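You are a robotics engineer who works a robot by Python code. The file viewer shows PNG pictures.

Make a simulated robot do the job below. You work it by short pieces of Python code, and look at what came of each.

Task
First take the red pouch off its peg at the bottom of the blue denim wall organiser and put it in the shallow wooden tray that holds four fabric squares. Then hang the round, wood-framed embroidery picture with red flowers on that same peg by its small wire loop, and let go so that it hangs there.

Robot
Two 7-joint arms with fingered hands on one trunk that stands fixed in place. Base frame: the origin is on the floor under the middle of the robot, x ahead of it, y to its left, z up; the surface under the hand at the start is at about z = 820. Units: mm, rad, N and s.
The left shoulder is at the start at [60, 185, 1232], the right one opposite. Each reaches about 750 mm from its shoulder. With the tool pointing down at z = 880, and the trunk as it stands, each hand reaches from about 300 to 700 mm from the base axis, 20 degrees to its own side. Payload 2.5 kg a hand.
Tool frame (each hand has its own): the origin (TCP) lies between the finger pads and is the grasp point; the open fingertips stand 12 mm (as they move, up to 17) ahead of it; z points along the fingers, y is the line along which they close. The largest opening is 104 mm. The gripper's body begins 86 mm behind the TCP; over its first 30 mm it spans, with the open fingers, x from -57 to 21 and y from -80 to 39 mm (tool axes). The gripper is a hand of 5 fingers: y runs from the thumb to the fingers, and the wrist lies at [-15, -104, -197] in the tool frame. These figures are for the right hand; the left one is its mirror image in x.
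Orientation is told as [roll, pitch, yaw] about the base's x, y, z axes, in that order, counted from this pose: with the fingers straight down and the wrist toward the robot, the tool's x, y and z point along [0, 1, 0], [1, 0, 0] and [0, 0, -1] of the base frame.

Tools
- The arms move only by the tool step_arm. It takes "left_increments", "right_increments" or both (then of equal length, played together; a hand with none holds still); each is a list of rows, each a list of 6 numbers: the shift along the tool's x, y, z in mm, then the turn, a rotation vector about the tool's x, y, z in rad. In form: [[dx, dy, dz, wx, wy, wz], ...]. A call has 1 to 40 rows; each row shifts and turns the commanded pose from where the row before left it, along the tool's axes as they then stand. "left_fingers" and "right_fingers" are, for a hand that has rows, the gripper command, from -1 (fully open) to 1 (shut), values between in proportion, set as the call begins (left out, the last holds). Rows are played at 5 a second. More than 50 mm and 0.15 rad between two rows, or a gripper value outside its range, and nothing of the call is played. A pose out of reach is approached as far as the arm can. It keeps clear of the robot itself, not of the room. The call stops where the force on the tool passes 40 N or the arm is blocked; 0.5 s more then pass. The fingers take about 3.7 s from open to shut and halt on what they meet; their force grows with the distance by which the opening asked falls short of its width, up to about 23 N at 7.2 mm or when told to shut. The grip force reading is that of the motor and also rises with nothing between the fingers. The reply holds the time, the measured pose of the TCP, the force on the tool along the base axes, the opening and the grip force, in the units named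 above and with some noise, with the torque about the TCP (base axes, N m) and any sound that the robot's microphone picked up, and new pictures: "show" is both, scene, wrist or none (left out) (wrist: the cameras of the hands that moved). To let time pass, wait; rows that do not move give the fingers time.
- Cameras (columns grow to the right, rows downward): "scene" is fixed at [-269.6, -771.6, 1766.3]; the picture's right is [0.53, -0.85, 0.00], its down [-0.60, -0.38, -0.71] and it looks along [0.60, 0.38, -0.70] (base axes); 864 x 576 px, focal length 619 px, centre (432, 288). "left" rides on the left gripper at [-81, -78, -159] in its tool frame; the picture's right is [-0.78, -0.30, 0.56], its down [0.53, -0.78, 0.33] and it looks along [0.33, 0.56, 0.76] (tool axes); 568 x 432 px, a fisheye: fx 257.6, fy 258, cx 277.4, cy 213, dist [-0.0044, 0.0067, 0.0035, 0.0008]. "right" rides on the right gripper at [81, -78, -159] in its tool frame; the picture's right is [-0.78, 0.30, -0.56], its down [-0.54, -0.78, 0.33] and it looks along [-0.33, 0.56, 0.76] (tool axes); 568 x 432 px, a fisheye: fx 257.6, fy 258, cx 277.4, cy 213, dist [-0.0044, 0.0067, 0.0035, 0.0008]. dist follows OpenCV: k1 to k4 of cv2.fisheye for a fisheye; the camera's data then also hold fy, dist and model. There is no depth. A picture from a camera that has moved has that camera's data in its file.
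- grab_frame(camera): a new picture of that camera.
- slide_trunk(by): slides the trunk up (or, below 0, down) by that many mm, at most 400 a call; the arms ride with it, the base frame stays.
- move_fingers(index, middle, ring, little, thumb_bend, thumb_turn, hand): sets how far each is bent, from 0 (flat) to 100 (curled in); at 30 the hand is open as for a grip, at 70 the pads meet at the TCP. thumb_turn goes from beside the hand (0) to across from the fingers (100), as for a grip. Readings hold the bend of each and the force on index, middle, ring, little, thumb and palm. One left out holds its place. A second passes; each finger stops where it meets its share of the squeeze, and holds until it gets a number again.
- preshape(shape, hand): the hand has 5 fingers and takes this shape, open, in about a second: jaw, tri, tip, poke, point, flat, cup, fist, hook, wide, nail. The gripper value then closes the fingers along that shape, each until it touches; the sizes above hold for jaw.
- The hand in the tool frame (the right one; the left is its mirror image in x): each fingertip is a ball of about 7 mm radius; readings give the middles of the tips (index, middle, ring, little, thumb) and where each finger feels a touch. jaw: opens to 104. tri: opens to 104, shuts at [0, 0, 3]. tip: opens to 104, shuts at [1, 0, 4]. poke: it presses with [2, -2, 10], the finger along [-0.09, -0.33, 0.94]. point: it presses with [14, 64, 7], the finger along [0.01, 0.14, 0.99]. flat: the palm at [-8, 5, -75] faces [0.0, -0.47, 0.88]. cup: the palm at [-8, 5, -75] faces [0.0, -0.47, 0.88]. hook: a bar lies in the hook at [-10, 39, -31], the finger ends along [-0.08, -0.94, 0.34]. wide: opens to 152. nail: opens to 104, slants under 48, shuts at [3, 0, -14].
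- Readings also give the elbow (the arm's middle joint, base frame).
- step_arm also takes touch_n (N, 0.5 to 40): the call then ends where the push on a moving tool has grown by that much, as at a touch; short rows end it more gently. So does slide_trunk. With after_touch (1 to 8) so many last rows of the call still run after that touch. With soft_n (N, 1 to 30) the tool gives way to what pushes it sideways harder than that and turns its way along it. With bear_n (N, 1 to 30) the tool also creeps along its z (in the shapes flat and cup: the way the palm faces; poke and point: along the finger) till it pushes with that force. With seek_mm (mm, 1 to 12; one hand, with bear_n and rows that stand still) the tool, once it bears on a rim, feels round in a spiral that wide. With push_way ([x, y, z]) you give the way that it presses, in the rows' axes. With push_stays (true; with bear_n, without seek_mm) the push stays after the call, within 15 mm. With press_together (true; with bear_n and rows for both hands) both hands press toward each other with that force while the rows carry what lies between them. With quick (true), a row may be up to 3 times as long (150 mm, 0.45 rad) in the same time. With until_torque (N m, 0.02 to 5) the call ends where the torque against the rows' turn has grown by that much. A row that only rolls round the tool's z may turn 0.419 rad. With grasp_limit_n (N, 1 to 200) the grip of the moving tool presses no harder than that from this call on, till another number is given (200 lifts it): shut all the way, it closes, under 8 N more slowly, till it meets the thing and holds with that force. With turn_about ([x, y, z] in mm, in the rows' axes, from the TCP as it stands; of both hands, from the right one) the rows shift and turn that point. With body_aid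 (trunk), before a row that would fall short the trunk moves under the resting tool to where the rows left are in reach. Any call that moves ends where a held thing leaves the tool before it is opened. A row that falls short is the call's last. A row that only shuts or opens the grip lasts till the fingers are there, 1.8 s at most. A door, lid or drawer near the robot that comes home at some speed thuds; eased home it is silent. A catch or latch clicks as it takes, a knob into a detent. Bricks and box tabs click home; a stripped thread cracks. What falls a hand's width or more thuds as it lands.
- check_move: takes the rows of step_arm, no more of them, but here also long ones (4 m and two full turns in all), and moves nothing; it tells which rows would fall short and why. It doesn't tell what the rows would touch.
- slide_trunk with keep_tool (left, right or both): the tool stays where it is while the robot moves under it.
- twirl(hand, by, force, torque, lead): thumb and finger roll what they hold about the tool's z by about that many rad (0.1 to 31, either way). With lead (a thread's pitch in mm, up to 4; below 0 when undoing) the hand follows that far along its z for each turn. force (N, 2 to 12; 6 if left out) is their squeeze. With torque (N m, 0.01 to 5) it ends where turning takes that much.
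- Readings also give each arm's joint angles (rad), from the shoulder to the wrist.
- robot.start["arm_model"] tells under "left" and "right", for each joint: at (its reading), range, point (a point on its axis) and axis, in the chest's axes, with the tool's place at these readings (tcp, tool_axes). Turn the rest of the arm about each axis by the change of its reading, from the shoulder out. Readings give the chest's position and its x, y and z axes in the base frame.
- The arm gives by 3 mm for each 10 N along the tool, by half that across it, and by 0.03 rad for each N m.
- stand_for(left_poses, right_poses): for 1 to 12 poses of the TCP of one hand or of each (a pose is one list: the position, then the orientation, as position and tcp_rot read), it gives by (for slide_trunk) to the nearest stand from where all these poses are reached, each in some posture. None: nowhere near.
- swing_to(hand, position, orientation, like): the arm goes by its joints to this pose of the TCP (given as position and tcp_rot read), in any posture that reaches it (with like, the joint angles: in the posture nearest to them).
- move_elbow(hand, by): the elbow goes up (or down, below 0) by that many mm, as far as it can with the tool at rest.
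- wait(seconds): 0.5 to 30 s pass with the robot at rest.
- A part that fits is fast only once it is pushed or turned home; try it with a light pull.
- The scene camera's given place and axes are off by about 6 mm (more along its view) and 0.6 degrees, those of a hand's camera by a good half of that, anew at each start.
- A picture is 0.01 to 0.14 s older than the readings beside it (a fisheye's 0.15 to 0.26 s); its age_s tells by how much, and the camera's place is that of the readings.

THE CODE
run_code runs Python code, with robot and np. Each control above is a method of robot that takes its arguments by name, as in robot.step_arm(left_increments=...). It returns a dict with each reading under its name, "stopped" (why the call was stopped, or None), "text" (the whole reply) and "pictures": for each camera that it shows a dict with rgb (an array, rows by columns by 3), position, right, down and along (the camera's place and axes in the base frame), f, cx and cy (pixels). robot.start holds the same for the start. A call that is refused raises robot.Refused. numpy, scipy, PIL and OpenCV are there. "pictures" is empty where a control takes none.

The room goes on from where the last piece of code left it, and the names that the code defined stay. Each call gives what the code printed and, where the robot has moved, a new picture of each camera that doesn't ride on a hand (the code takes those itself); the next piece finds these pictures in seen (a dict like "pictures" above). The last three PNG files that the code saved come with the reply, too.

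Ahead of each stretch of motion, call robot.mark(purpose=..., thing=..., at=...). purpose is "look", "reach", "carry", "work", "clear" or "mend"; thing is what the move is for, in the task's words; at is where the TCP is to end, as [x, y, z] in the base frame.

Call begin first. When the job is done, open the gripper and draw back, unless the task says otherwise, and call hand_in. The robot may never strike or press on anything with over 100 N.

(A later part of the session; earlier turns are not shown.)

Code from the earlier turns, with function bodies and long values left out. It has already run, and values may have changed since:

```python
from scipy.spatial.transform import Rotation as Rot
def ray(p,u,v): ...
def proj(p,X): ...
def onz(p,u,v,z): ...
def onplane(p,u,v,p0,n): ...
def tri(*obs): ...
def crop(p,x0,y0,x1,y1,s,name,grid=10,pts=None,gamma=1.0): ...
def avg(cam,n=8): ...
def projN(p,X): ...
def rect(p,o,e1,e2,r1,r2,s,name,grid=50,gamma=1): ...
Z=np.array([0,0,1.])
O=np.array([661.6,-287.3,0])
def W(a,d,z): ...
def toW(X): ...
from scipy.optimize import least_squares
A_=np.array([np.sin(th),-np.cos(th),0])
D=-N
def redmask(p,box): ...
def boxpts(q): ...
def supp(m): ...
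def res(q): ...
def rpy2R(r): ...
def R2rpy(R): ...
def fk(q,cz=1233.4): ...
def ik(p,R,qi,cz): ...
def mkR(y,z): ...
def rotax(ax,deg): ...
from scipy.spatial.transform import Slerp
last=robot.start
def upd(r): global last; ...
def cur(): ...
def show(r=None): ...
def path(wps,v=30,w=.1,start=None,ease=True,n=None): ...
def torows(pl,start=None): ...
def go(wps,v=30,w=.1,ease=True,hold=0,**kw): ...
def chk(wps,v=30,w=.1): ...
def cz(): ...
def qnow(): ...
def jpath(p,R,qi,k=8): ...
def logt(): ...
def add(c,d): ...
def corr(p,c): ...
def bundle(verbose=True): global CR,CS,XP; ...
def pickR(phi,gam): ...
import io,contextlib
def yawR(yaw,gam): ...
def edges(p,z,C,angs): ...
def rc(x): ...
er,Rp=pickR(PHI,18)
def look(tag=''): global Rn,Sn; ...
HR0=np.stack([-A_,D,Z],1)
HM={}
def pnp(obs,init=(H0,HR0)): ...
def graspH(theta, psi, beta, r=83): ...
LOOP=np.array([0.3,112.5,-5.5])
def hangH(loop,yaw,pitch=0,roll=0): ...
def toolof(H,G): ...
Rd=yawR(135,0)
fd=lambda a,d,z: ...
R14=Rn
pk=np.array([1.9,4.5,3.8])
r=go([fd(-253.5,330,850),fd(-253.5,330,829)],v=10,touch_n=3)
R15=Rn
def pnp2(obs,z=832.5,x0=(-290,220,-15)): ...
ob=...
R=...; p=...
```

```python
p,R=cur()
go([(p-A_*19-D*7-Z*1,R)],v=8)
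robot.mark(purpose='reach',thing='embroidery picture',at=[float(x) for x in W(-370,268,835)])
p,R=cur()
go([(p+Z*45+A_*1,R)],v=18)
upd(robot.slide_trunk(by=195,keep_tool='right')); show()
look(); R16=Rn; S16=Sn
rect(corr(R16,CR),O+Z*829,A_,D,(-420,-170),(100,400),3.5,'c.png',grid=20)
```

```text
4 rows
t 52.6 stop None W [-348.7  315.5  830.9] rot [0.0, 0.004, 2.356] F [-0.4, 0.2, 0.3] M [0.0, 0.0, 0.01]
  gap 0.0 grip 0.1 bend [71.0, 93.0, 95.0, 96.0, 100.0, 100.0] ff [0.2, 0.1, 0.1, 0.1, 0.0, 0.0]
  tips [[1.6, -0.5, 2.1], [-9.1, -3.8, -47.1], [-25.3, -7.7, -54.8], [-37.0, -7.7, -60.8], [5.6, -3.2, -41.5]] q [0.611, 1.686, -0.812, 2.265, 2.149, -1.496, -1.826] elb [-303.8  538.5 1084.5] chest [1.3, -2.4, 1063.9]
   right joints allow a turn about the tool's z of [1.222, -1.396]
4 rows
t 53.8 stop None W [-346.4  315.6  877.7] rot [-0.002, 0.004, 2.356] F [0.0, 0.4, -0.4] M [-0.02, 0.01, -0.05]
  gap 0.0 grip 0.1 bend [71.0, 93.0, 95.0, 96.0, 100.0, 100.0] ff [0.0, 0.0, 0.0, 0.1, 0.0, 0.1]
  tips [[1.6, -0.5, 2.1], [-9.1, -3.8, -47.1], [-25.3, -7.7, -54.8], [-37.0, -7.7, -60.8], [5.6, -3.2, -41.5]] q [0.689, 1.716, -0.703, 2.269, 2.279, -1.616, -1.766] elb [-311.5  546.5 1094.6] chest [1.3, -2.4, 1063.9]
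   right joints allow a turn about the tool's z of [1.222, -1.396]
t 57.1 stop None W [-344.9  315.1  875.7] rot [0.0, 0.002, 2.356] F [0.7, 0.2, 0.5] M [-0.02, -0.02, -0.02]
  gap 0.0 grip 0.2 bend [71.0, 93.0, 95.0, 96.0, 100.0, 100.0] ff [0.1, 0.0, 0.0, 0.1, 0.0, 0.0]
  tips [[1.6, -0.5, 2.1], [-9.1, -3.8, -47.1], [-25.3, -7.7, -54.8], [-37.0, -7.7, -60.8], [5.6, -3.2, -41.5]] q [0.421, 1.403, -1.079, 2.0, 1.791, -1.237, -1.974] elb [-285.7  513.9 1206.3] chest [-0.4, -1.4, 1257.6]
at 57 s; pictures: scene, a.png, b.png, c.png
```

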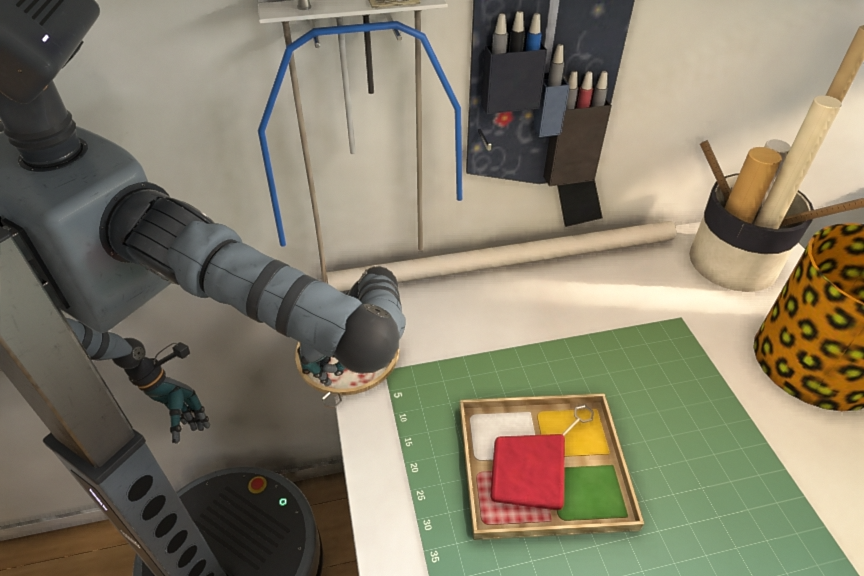

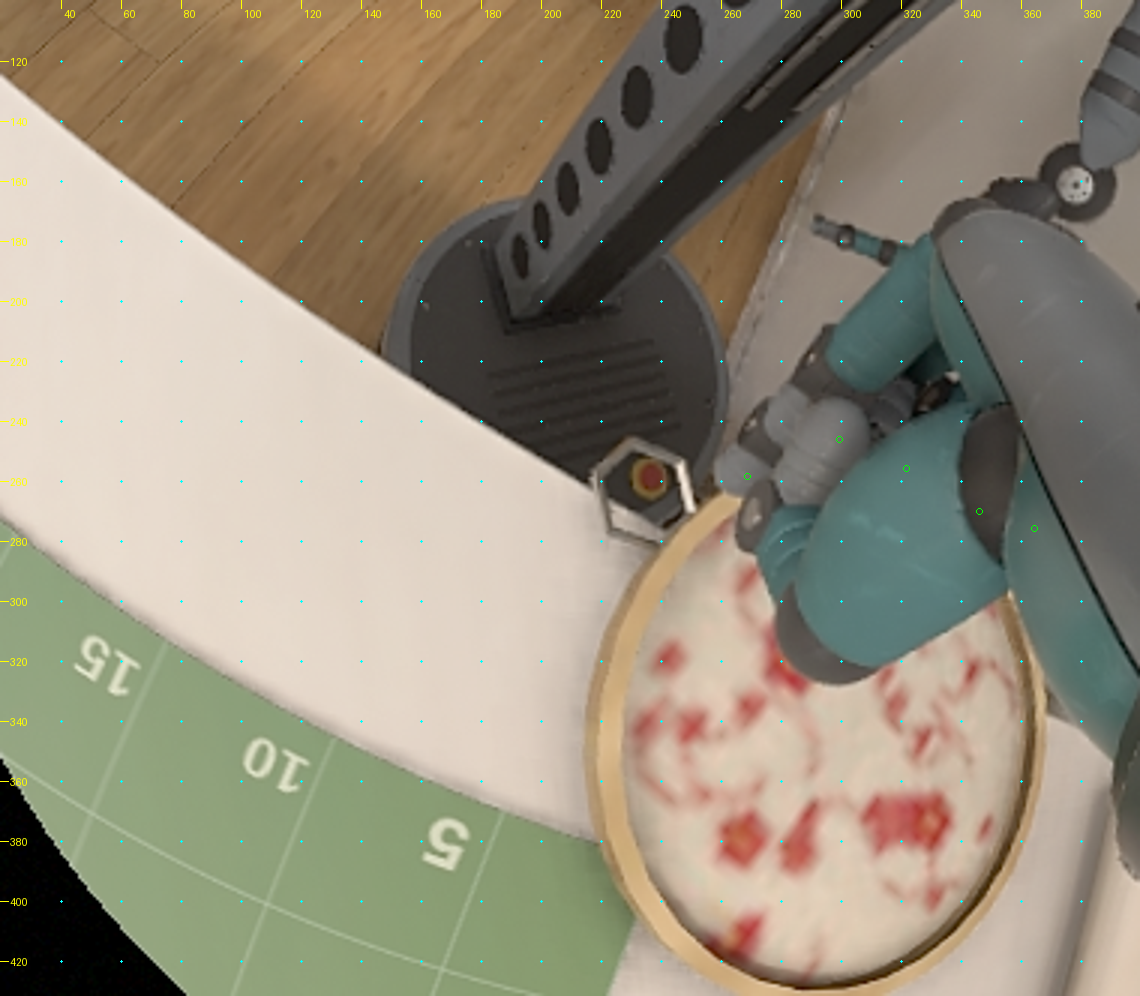

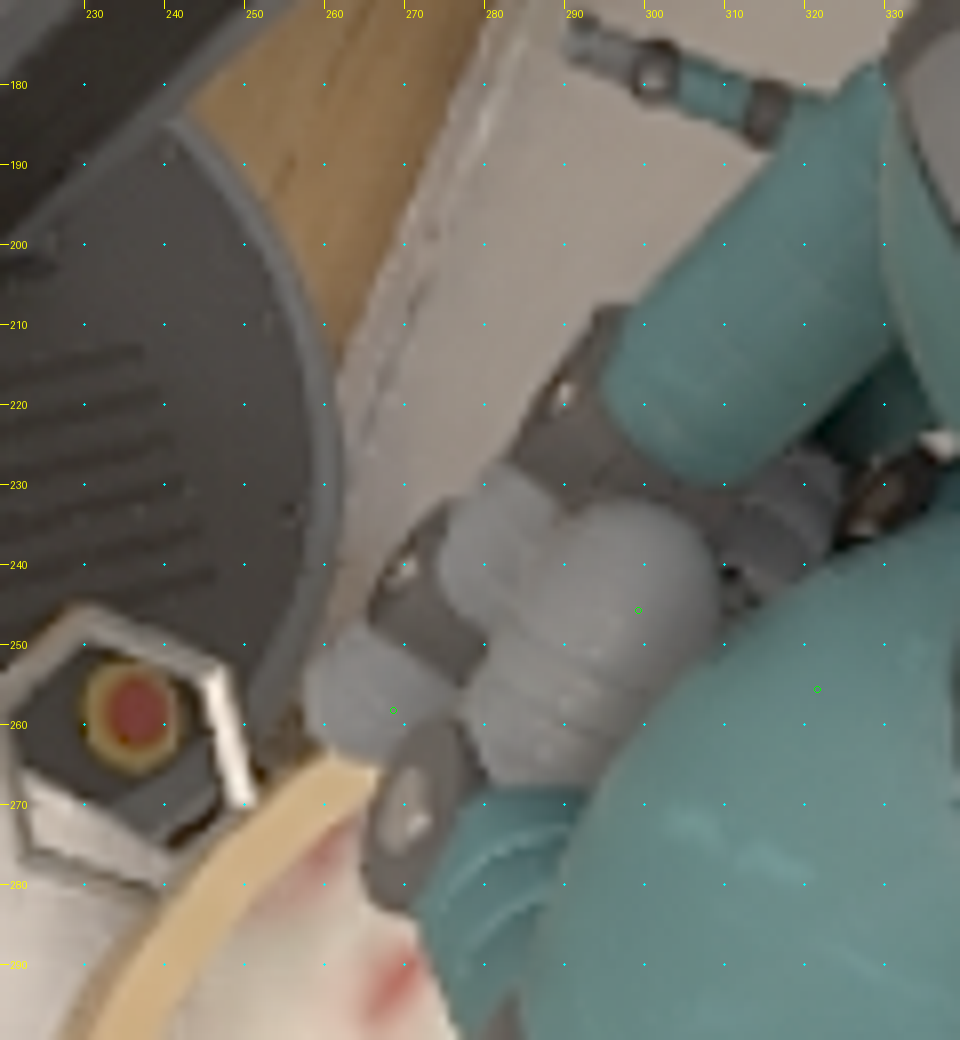

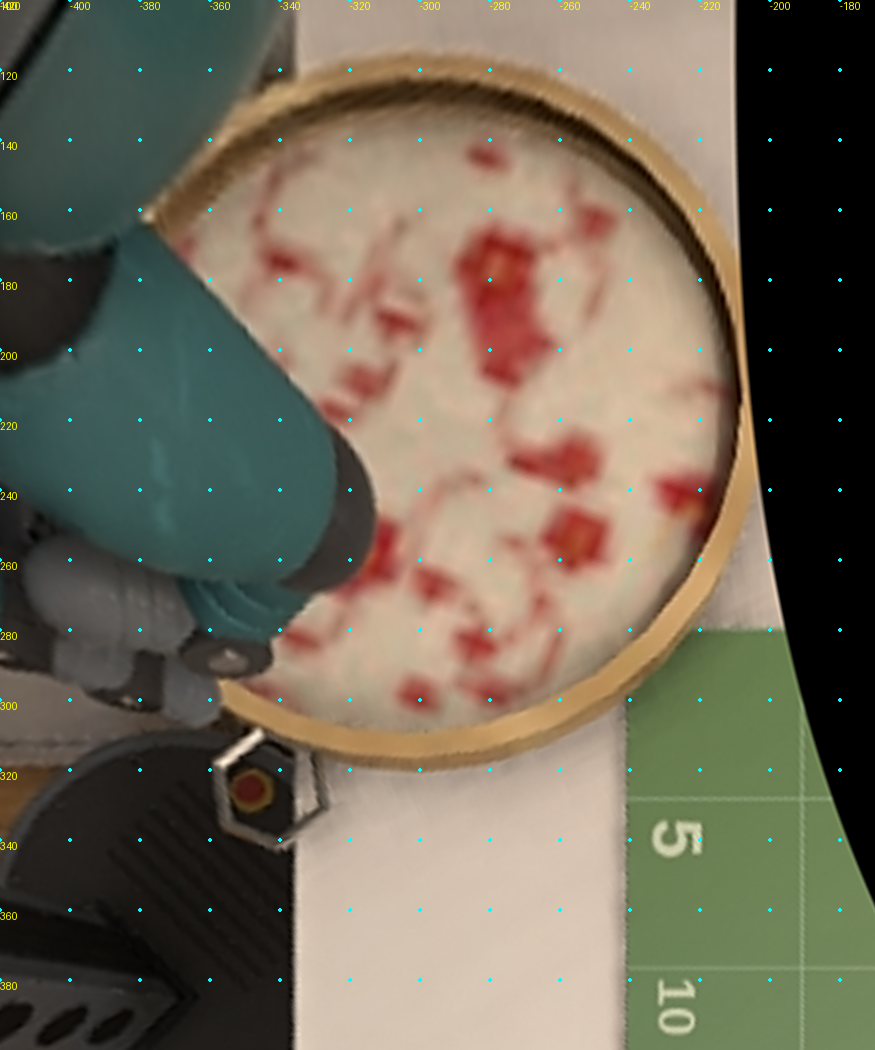

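```python
ob=[(corr(R16,CR),{'f2':(329.3,373.3),'f3':(266.5,379),'lTL':(229.8,246.7),'lTR':(218,259),'lR':(223,276.3),'lL':(246,253.5),'s2':(242.3,319),'s3':(348,375.3),'s5':(343.7,323)})]
h16=pnp(ob); h16f=pnp2(ob,z=832)
Hc,HR=h16f; BETA=15
Rk=HR@graspH(0,0,BETA)[1]; TH=np.array([3.0,5.5,-2.5])
def pickpose(u,v,w): return Hc+HR@np.array([u,v,w])-Rk@TH,Rk   # place of the thumb's centre on the hoop
Tk=pickpose(41,66,11); Tpre=pickpose(47,122,16)
print('pick',toW(Tk[0]),'pre',toW(Tpre[0]))
with contextlib.redirect_stdout(io.StringIO()) as b: wj=jpath(Tpre[0]+Z*12-A_*6,Rk,[0.07,1.29,-1.67,2.11,-0.97,-0.79,-1.26],k=6)
print(b.getvalue())
chk(wj+[Tpre,Tk])
p,R=cur()
w2=[(W(-385,325,878),Slerp([0,1],Rot.from_matrix([R,Rk]))(.6).as_matrix()),Tpre]
chk(w2+[Tk])
```

```text
centre [-301.3  218.9  830.5] u [-0.926 -0.376 -0.012] v [-0.376  0.926 -0.017] w [-0.017  0.011  1.   ] rms 0.54
flat [-300.89   219.722  -21.764] 0.63
pick [-364.8  261.1  847.7] pre [-391.1  310.9  852.7]
q goal [-0.049  1.425 -1.763  2.242 -1.18  -0.933 -1.169] 0.0
  tcp [-312.3  379.   828.8] wrist [-278.9  319.2 1041.8] elbow [-291.5  518.3 1201.9] cam [-277.7  422.5 1015.4]
  tcp [-278.5  413.6  808.7] wrist [-316.8  344.2 1018. ] elbow [-296.2  523.1 1199.6] cam [-287.4  445.1 1000.7]
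  tcp [-261.6  412.9  804.9] wrist [-356.4  371.9 1003.4] elbow [-301.   528.2 1198.2] cam [-299.8  461.1  989.7]
  tcp [-274.4  385.2  811.6] wrist [-396.4  400.9  998.5] elbow [-305.8  533.3 1197.7] cam [-316.5  469.5  982. ]
  tcp [-321.3  345.9  829.7] wrist [-435.2  429.9 1003. ] elbow [-310.7  538.5 1198.3] cam [-339.7  470.3  978.4]

29 every row is in reach
right fingertips at the last pose, as now bent (base frame): [[221.0, -214.0, 848.0], [173.0, -223.0, 865.0], [161.0, -211.0, 870.0], [151.0, -202.0, 872.0], [184.0, -234.0, 862.0]]
24 right hand would fall short: row 10, 11, 12, 13, 14 (row 10: joint 4 at its end (1 is at the shoulder); short by 3.0 mm and 0.052 rad; another posture of the arm reaches the last pose; with body_aid the robot looks for a place from which the rows are in reach)
right fingertips at the last pose, as now bent (base frame): [[221.0, -214.0, 848.0], [173.0, -222.0, 864.0], [160.0, -210.0, 869.0], [151.0, -201.0, 872.0], [184.0, -234.0, 862.0]]
at 57 s; pictures: scene
```

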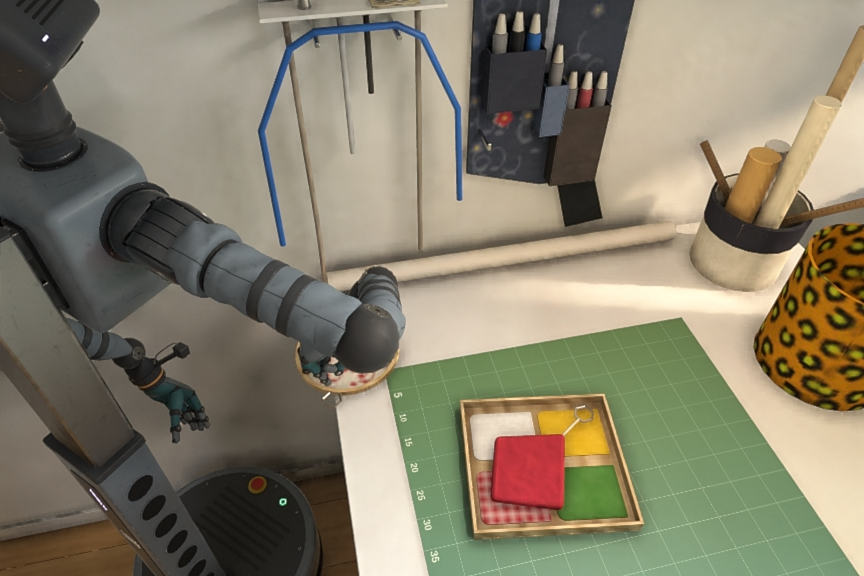

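```python
p,R=cur(); sl=Slerp([0,1],Rot.from_matrix([R,Rk])); good=None
FT=np.array([[6,51,4],[-11,51,4],[-28,51,0],[-43,50,-16],[6,54,-35],[0,-27,3]])
for m1,m2 in[((-354,326,866),(-368,330,857)),((-348,330,864),(-360,338,856)),((-342,335,862),(-354,348,856))]:
    w2=[(W(*m1),sl(.33).as_matrix()),(W(*m2),sl(.66).as_matrix()),Tpre]
    pl=path(w2,30,.12); t=robot.check_move(right_increments=torows(pl+[Tk]))['text'].split('\n')[0]; print(len(pl),t)
    if t.startswith('every'): good=w2; break
mn=99
for p_,R_ in pl:
    X=p_+FT@R_.T; Wc=np.array([toW(x) for x in X]); L=(X-Hc)@HR
    dt=np.hypot(np.maximum(0,-340-Wc[:,0]),np.maximum(0,Wc[:,2]-820))
    dh=np.hypot(np.maximum(0,np.hypot(L[:,0],L[:,1])-99.5),np.maximum(0,abs(L[:,2]+6)-6))
    dl=np.hypot(np.maximum(0,np.hypot(L[:,0],L[:,1]-112.5)-19),L[:,2]+6)
    print(Wc[0],dt.min().round(),dh.min().round(),dl.min().round()); mn=min(mn,dt.min(),dh.min(),dl.min())
if good and mn>13:
    robot.mark(purpose='reach',thing='embroidery picture',at=[float(x) for x in Tk[0]])
    upd(robot.move_fingers(hand='right',index=37,middle=37,ring=37,little=37,thumb_bend=60,thumb_turn=100)); show()
    go(good,30,.12,grasp_limit_n=16); logt()
    look(); R17=Rn
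```

```text
18 every row is in reach
[-396.   322.   870.7] 53.0 41.0 47.0
[-396.2  324.5  868. ] 53.0 41.0 47.0
[-396.5  328.7  863.5] 53.0 41.0 47.0
[-396.6  333.8  857.2] 53.0 41.0 47.0
[-396.3  338.5  850.8] 54.0 41.0 44.0
[-395.7  342.3  844.4] 54.0 42.0 41.0
[-394.8  345.1  838.2] 54.0 42.0 39.0
[-393.7  347.5  832. ] 54.0 43.0 38.0
[-392.6  349.1  826.1] 53.0 43.0 37.0
[-391.3  350.1  820.8] 51.0 44.0 37.0
[-390.1  350.1  816.1] 50.0 45.0 37.0
[-389.1  348.8  812.1] 49.0 46.0 36.0
[-388.4  345.1  808.7] 48.0 47.0 36.0
[-388.2  339.5  806. ] 48.0 48.0 35.0
[-388.3  332.5  804. ] 48.0 46.0 35.0
[-388.6  326.8  802.9] 49.0 42.0 36.0
[-388.9  323.1  802.5] 49.0 40.0 36.0
[-389.   321.8  802.4] 49.0 40.0 36.0
t 58.4 stop None W [-344.9  315.1  876.2] rot [-0.002, 0.002, 2.356] F [-0.3, 0.0, 1.0] M [-0.05, -0.01, -0.02]
  gap 16.4 grip 0.0 bend [55.0, 79.0, 82.0, 84.0, 58.0, 100.0] ff [0.0, 0.1, 0.1, 0.0, 0.0, 0.0]
  tips [[3.9, 21.3, 7.4], [-10.5, 6.5, -23.7], [-26.9, 0.5, -34.5], [-38.4, -3.3, -42.6], [2.8, -5.2, -11.3]] q [0.421, 1.405, -1.079, 2.002, 1.792, -1.239, -1.974] elb [-285.7  513.9 1206.3] chest [-0.4, -1.4, 1257.4]
   right_mean force [-0.08, -0.02, -0.08]
18 rows
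t 62.5 stop None W [-394.4  311.3  853.7] rot [0.012, 1.306, -2.721] F [0.3, 0.3, -0.3] M [0.02, 0.03, -0.02]
  gap 56.0 grip 0.1 bend [37.0, 37.0, 41.0, 61.0, 60.0, 100.0] ff [0.0, 0.1, 0.1, 0.1, 0.1, 0.0]
  tips [[5.4, 50.3, 4.5], [-11.7, 49.2, 3.9], [-27.7, 46.1, -0.9], [-52.5, 18.5, -15.6], [0.2, -20.8, 3.1]] q [-0.108, 1.401, -1.679, 2.204, -1.166, -0.908, -1.175] elb [-318.7  546.  1193. ] chest [0.2, -2.5, 1257.5]
   right joints allow a turn about the tool's z of [0.349, -2.618]
at 62 s; pictures: scene, a.png, b.png
```

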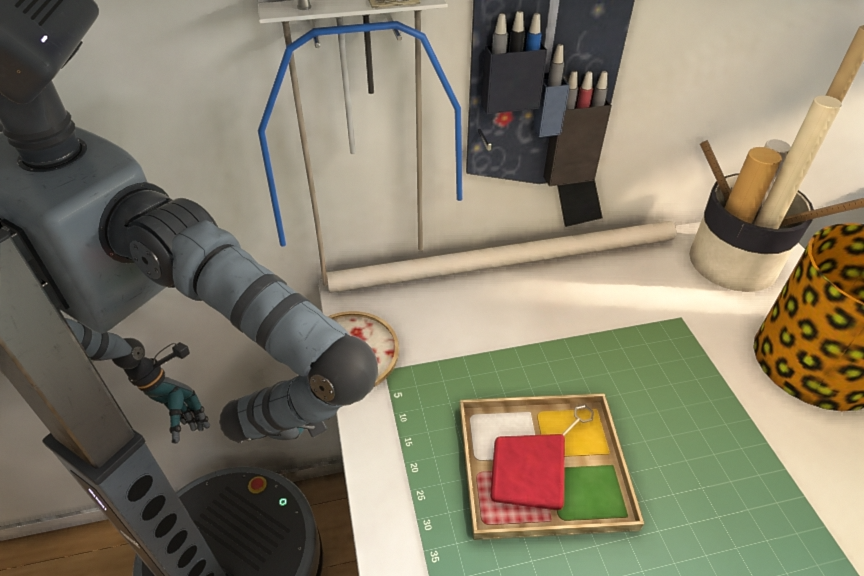

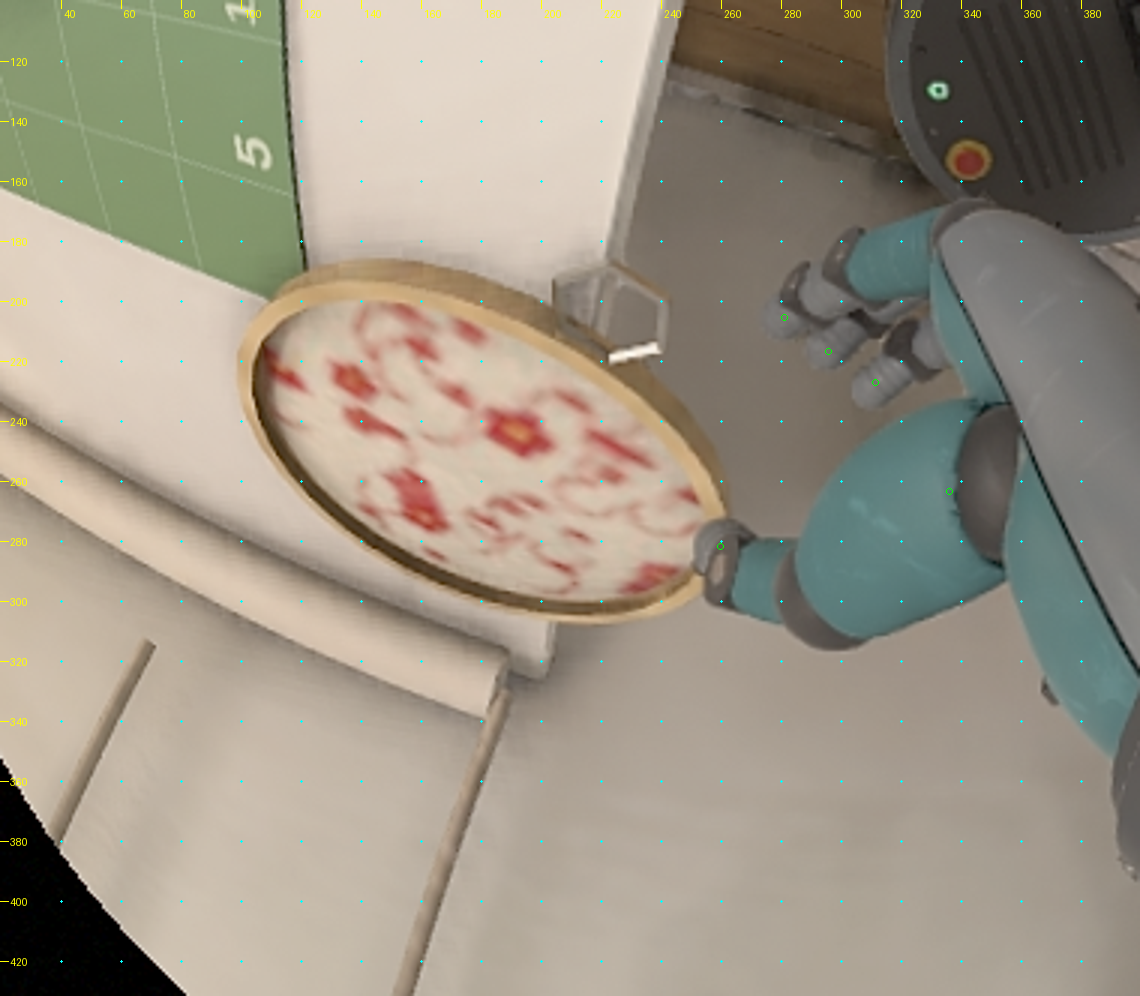

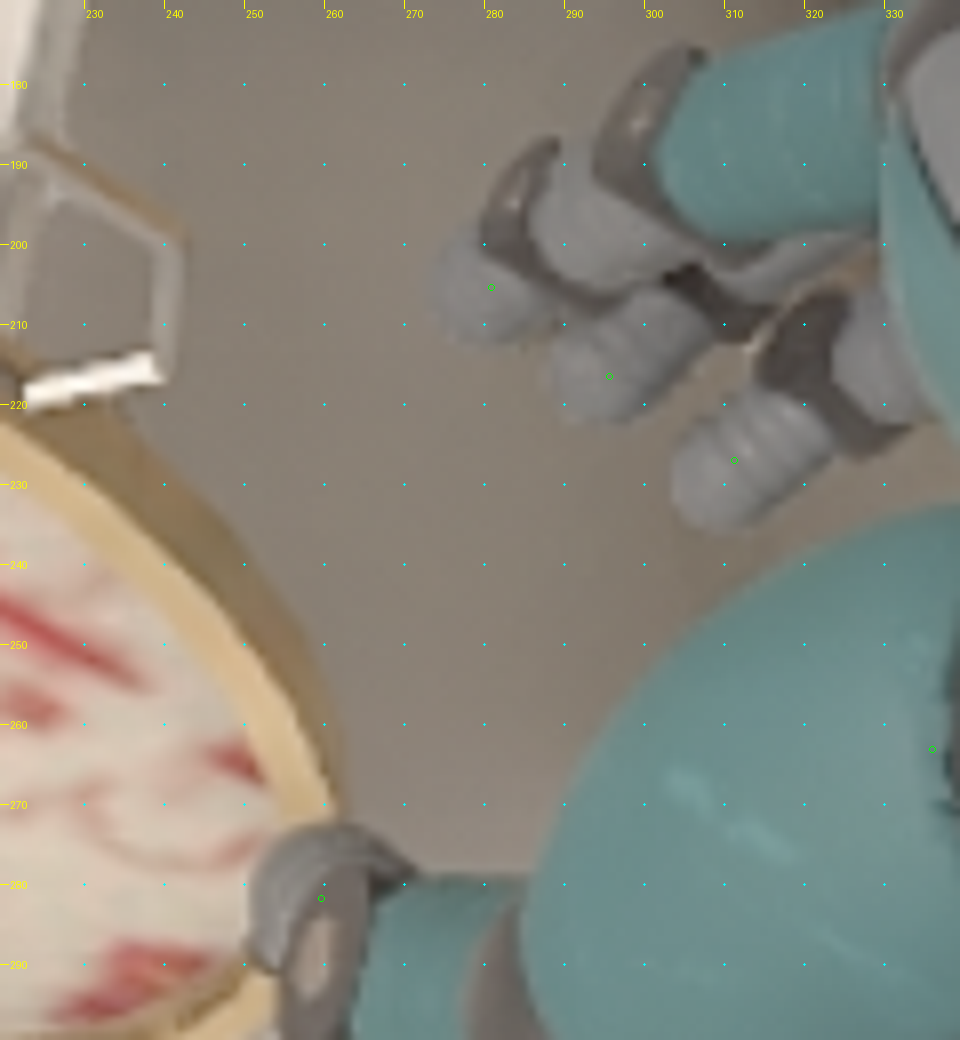

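```python
ob17=(corr(R17,CR),{'f1':(192.3,243),'f2':(161.3,272),'f3':(137,227),'lTL':(240.7,200),'lTR':(222.5,187.7),'lR':(204.5,193.7),'lL':(239.7,215.3),'s2':(176,210),'s3':(164.3,284.7)})
h17=pnp(ob+[ob17])
for k in('f2','f3','lTL','lTR','lR','lL'): print(k,toW(tri((ob[0][0],*ob[0][1][k]),(ob17[0],*ob17[1][k]))[0]))
upd(robot.move_fingers(hand='right',ring=37,little=35,thumb_bend=77)); show(); logt()
TH=np.array(last['right_fingertips'][4]); Tk=pickpose(41,65,12); Tm=pickpose(42,80,15)
for t in last['right_fingertips']: X=Tk[0]+Rk@np.array(t); print(HR.T@(X-Hc),toW(X))
```

```text
centre [-302.   218.2  830.9] u [-0.927 -0.375 -0.019] v [-0.375  0.927 -0.009] w [-0.021  0.001  1.   ] rms 0.94
f2 [-279.7  170.2  823.3]
f3 [-256.3  251.4  825.4]
lTL [-358.   334.1  825.7]
lTR [-341.9  339.2  824.6]
lR [-329.1  329.4  827. ]
lL [-360.6  316.7  825.1]
t 63.8 stop None W [-392.6  311.4  853. ] rot [0.012, 1.306, -2.723] F [0.3, 0.1, 0.2] M [0.0, 0.0, 0.04]
  gap 30.1 grip 0.0 bend [37.0, 37.0, 37.0, 51.0, 80.0, 100.0] ff [0.0, 0.0, 0.0, 0.0, 0.0, 0.0]
  tips [[5.4, 50.3, 4.5], [-11.7, 49.2, 3.9], [-27.9, 50.3, 0.4], [-54.1, 30.0, -13.2], [2.9, 5.7, -2.4]] q [-0.106, 1.403, -1.677, 2.204, -1.162, -0.904, -1.175] elb [-318.7  546.  1193. ] chest [0.2, -2.6, 1257.5]
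   right_mean force [-0.38, 0.12, -0.28]
[ 38.5    69.878 -32.866] [-362.6  270.3  799.1]
[ 55.6    70.173 -31.648] [-378.5  264.3  800.4]
[ 71.8    73.839 -31.805] [-395.   261.7  800.2]
[98.    81.721 -8.677] [-422.2  259.3  823.3]
[41. 65. 12.] [-363.1  264.9  844. ]
at 64 s; pictures: scene
```

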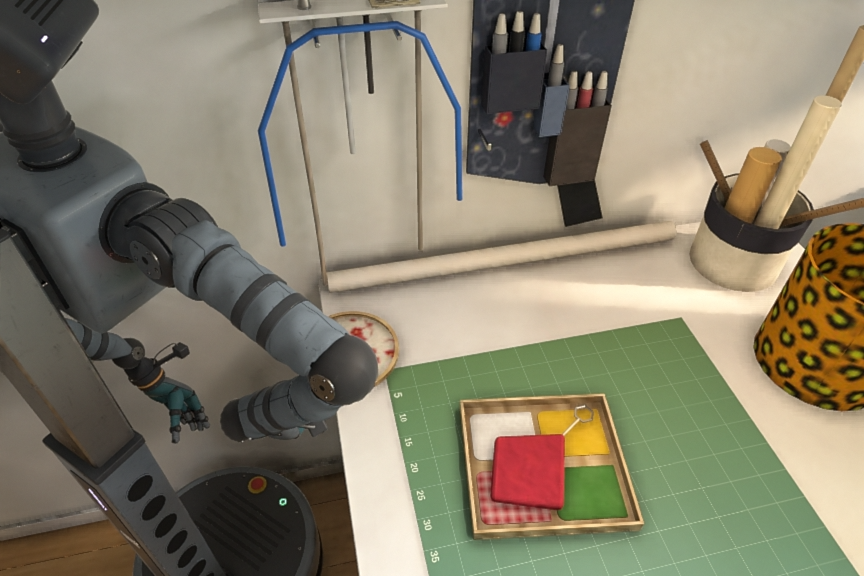

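```python
Hc=W(-301.7,218.7,832)
Tk=pickpose(41,65,10.5); Tm=pickpose(42,78,14.5)
go([Tm,Tk],v=12)
if max(last['right_finger forces'])<1:
    upd(robot.move_fingers(hand='right',index=64,middle=55)); show(); logt()
look(); R18=Rn
```

```text
7 rows
t 65.7 stop None W [-366.4  258.5  849.2] rot [-0.003, 1.313, -2.736] F [0.3, -0.4, 0.1] M [0.0, 0.01, 0.0]
  gap 30.1 grip 0.1 bend [37.0, 37.0, 37.0, 43.0, 80.0, 100.0] ff [0.1, 0.1, 0.1, 0.0, 0.0, 0.0]
  tips [[5.4, 50.3, 4.5], [-11.7, 49.2, 3.9], [-27.9, 50.3, 0.4], [-45.5, 45.2, -12.8], [2.9, 5.7, -2.4]] q [0.019, 1.351, -1.581, 2.222, -0.901, -0.801, -1.347] elb [-310.   536.8 1179.4] chest [0.4, -2.5, 1257.5]
   right joints allow a turn about the tool's z of [0.349, -2.443]
t 67.0 stop None W [-366.6  258.7  849.2] rot [-0.003, 1.313, -2.736] F [0.5, -0.1, 0.1] M [0.04, 0.02, -0.01]
  gap 7.7 grip 3.2 bend [57.0, 55.0, 37.0, 36.0, 74.0, 100.0] ff [3.7, 0.0, 0.1, 0.1, 3.2, 0.0]
  tips [[7.2, 22.6, 5.4], [-11.1, 27.0, 3.9], [-27.9, 50.3, 0.4], [-43.7, 51.0, -16.4], [2.9, 2.6, -1.5]] q [0.019, 1.351, -1.581, 2.222, -0.901, -0.801, -1.347] elb [-310.   536.8 1179.4] chest [0.4, -2.5, 1257.5]
   right_mean force [-0.17, -0.01, -0.13]
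   right_touch [[7.2, 18.2, 4.3], None, None, None, [1.5, 7.0, -0.1]]
at 67 s; pictures: scene, a.png, b.png
```

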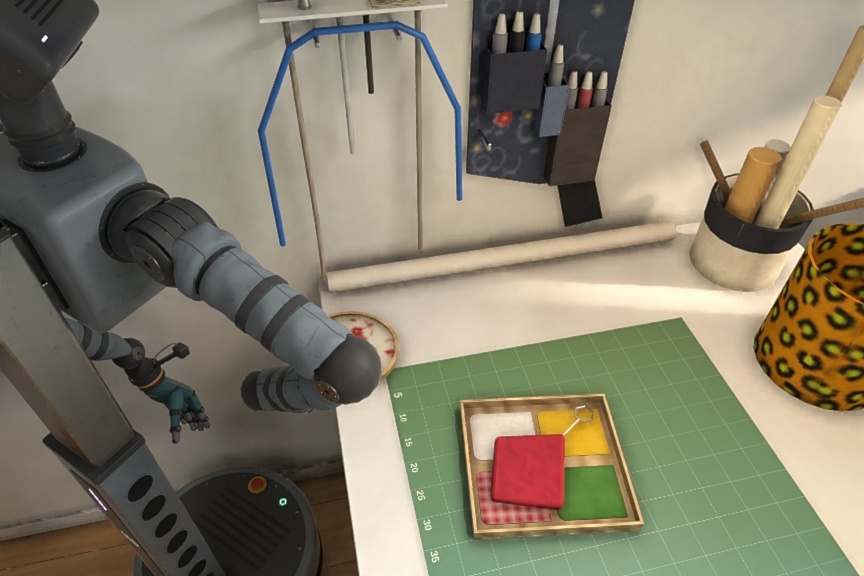

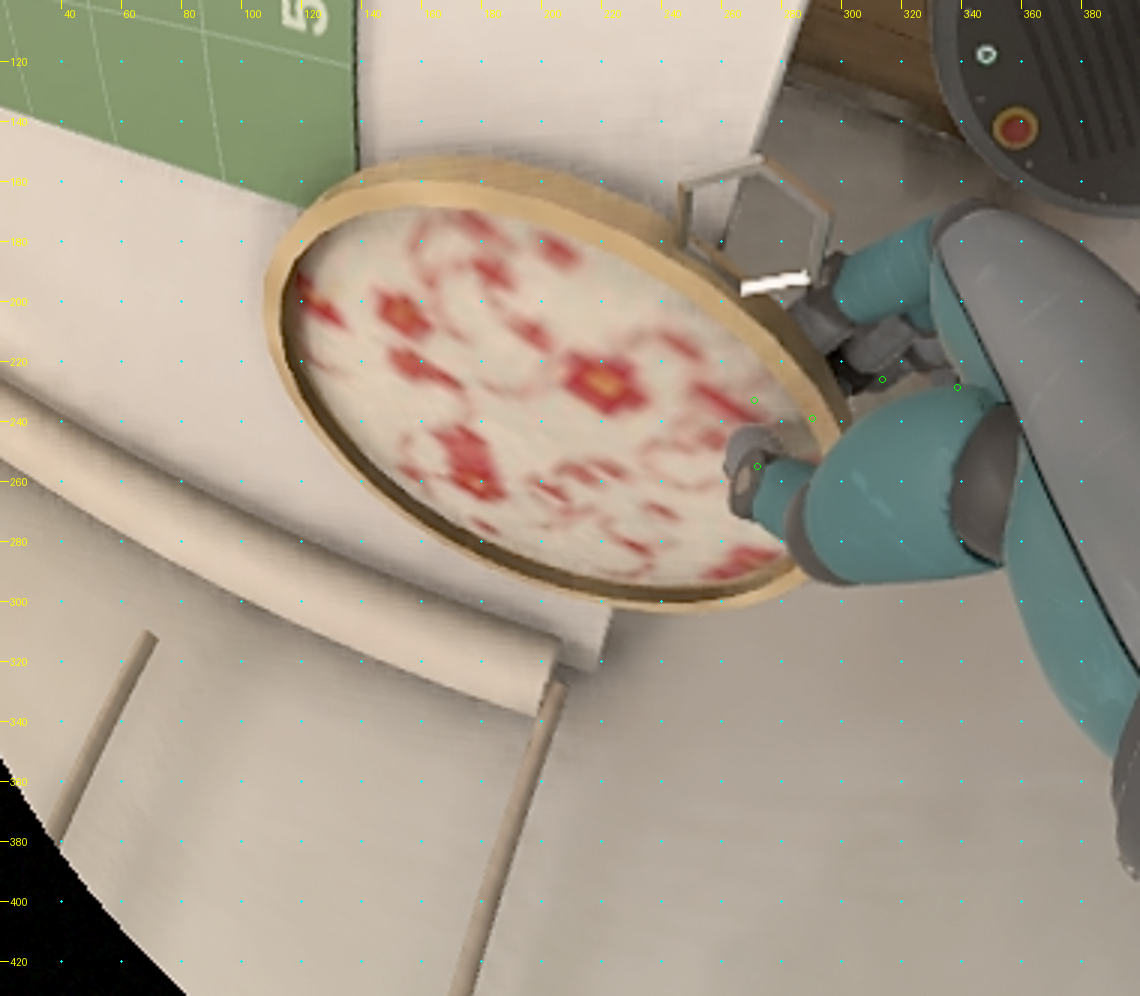

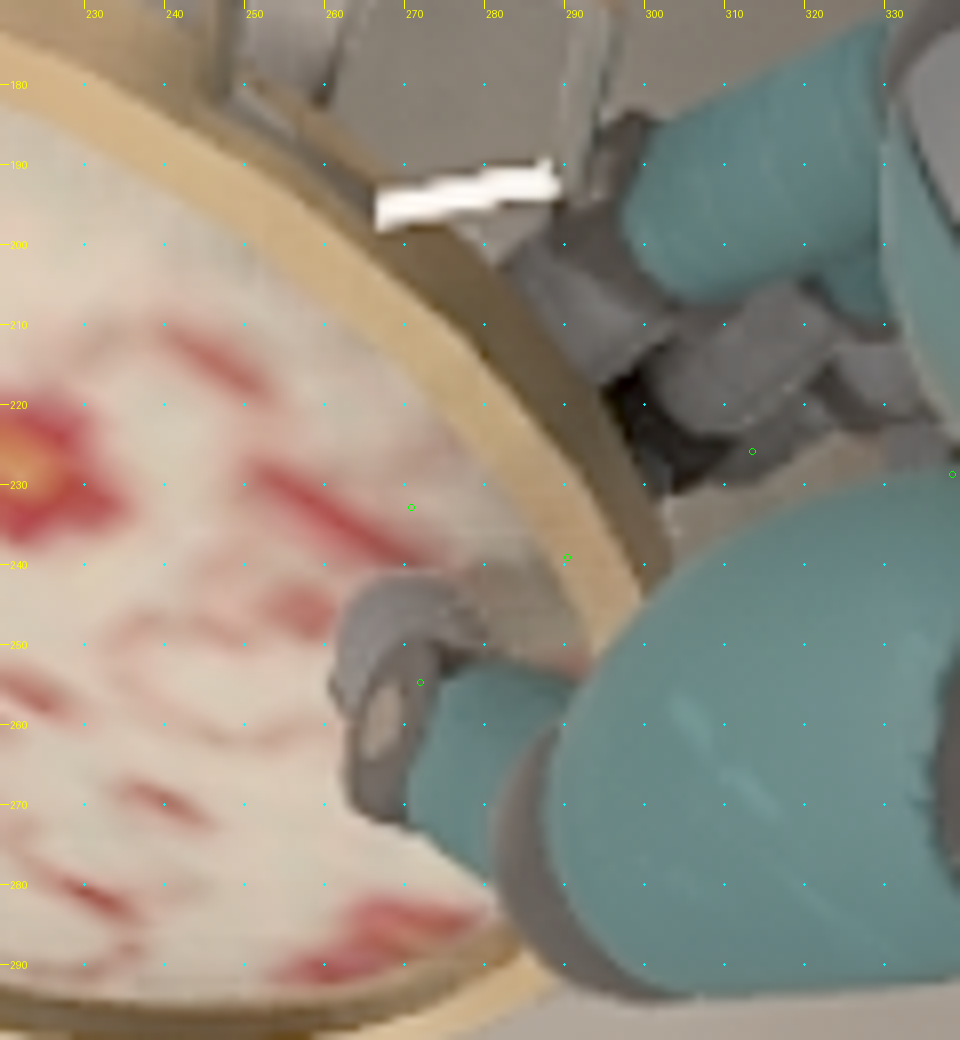

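```python
def inhand(H):
    p,R=cur(); Gp=H[1].T@(p-H[0]); GR=H[1].T@R; n=R.T@H[1][:,2]
    print('tcp in hoop',Gp,'face normal in tool',n,'beta',np.degrees(np.arctan2(-n[2],-n[1])).round(1),'wrist in hoop',Gp+GR@[-15,-104,-197])
    print(' tips in hoop',[(Gp+GR@np.array(t)).round(1).tolist() for t in last['right_fingertips']])
    return Gp,GR
h18=pnp([(corr(R18,CR),{'f1':(221,227.3),'f2':(179,260),'f3':(153.7,204),'lTL':(295,172),'lTR':(272,152.3),'lR':(247.3,162),'lL':(289,192),'s2':(205.7,183.3),'s3':(181.5,275.5)})],init=(Hc,HR))
G18=inhand(h18)
```

```text
centre [-299.9  215.8  833.1] u [-0.924 -0.382  0.03 ] v [-0.381  0.924  0.041] w [ 0.044 -0.027  0.999] rms 0.92
tcp in hoop [45.703 65.687 11.98 ] face normal in tool [ 0.03  -0.976 -0.215] beta 12.4 wrist in hoop [ 62.655 235.964 155.396]
 tips in hoop [[37.8, 65.2, -11.0], [55.9, 67.8, -15.6], [72.0, 76.5, -38.1], [87.6, 93.3, -35.6], [42.7, 67.7, 9.9]]
at 67 s; pictures: none, as the robot has not moved
```

```python
upd(robot.move_fingers(hand='right',index=68,middle=61,thumb_bend=79)); show(); logt()
look(); R19=Rn
```

```text
t 67.9 stop None W [-366.6  258.7  849.2] rot [0.002, 1.315, -2.732] F [1.1, -0.4, -0.8] M [0.0, 0.05, 0.04]
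  gap 7.0 grip 7.8 bend [55.0, 57.0, 37.0, 36.0, 75.0, 100.0] ff [4.6, 3.3, 0.1, 0.0, 7.7, 0.0]
  tips [[7.0, 24.5, 5.3], [-11.1, 23.0, 4.6], [-27.9, 50.3, 0.4], [-43.7, 51.0, -16.4], [2.8, 2.7, -2.4]] q [0.021, 1.351, -1.581, 2.222, -0.899, -0.803, -1.349] elb [-310.   536.8 1179.4] chest [0.5, -2.5, 1257.5]
   right_mean force [0.01, 0.01, -0.37]
   right_touch [[6.7, 18.2, 4.8], [-10.5, 17.8, 3.6], None, None, [3.0, 8.7, -0.9]]
at 68 s; pictures: scene, a.png, b.png
```

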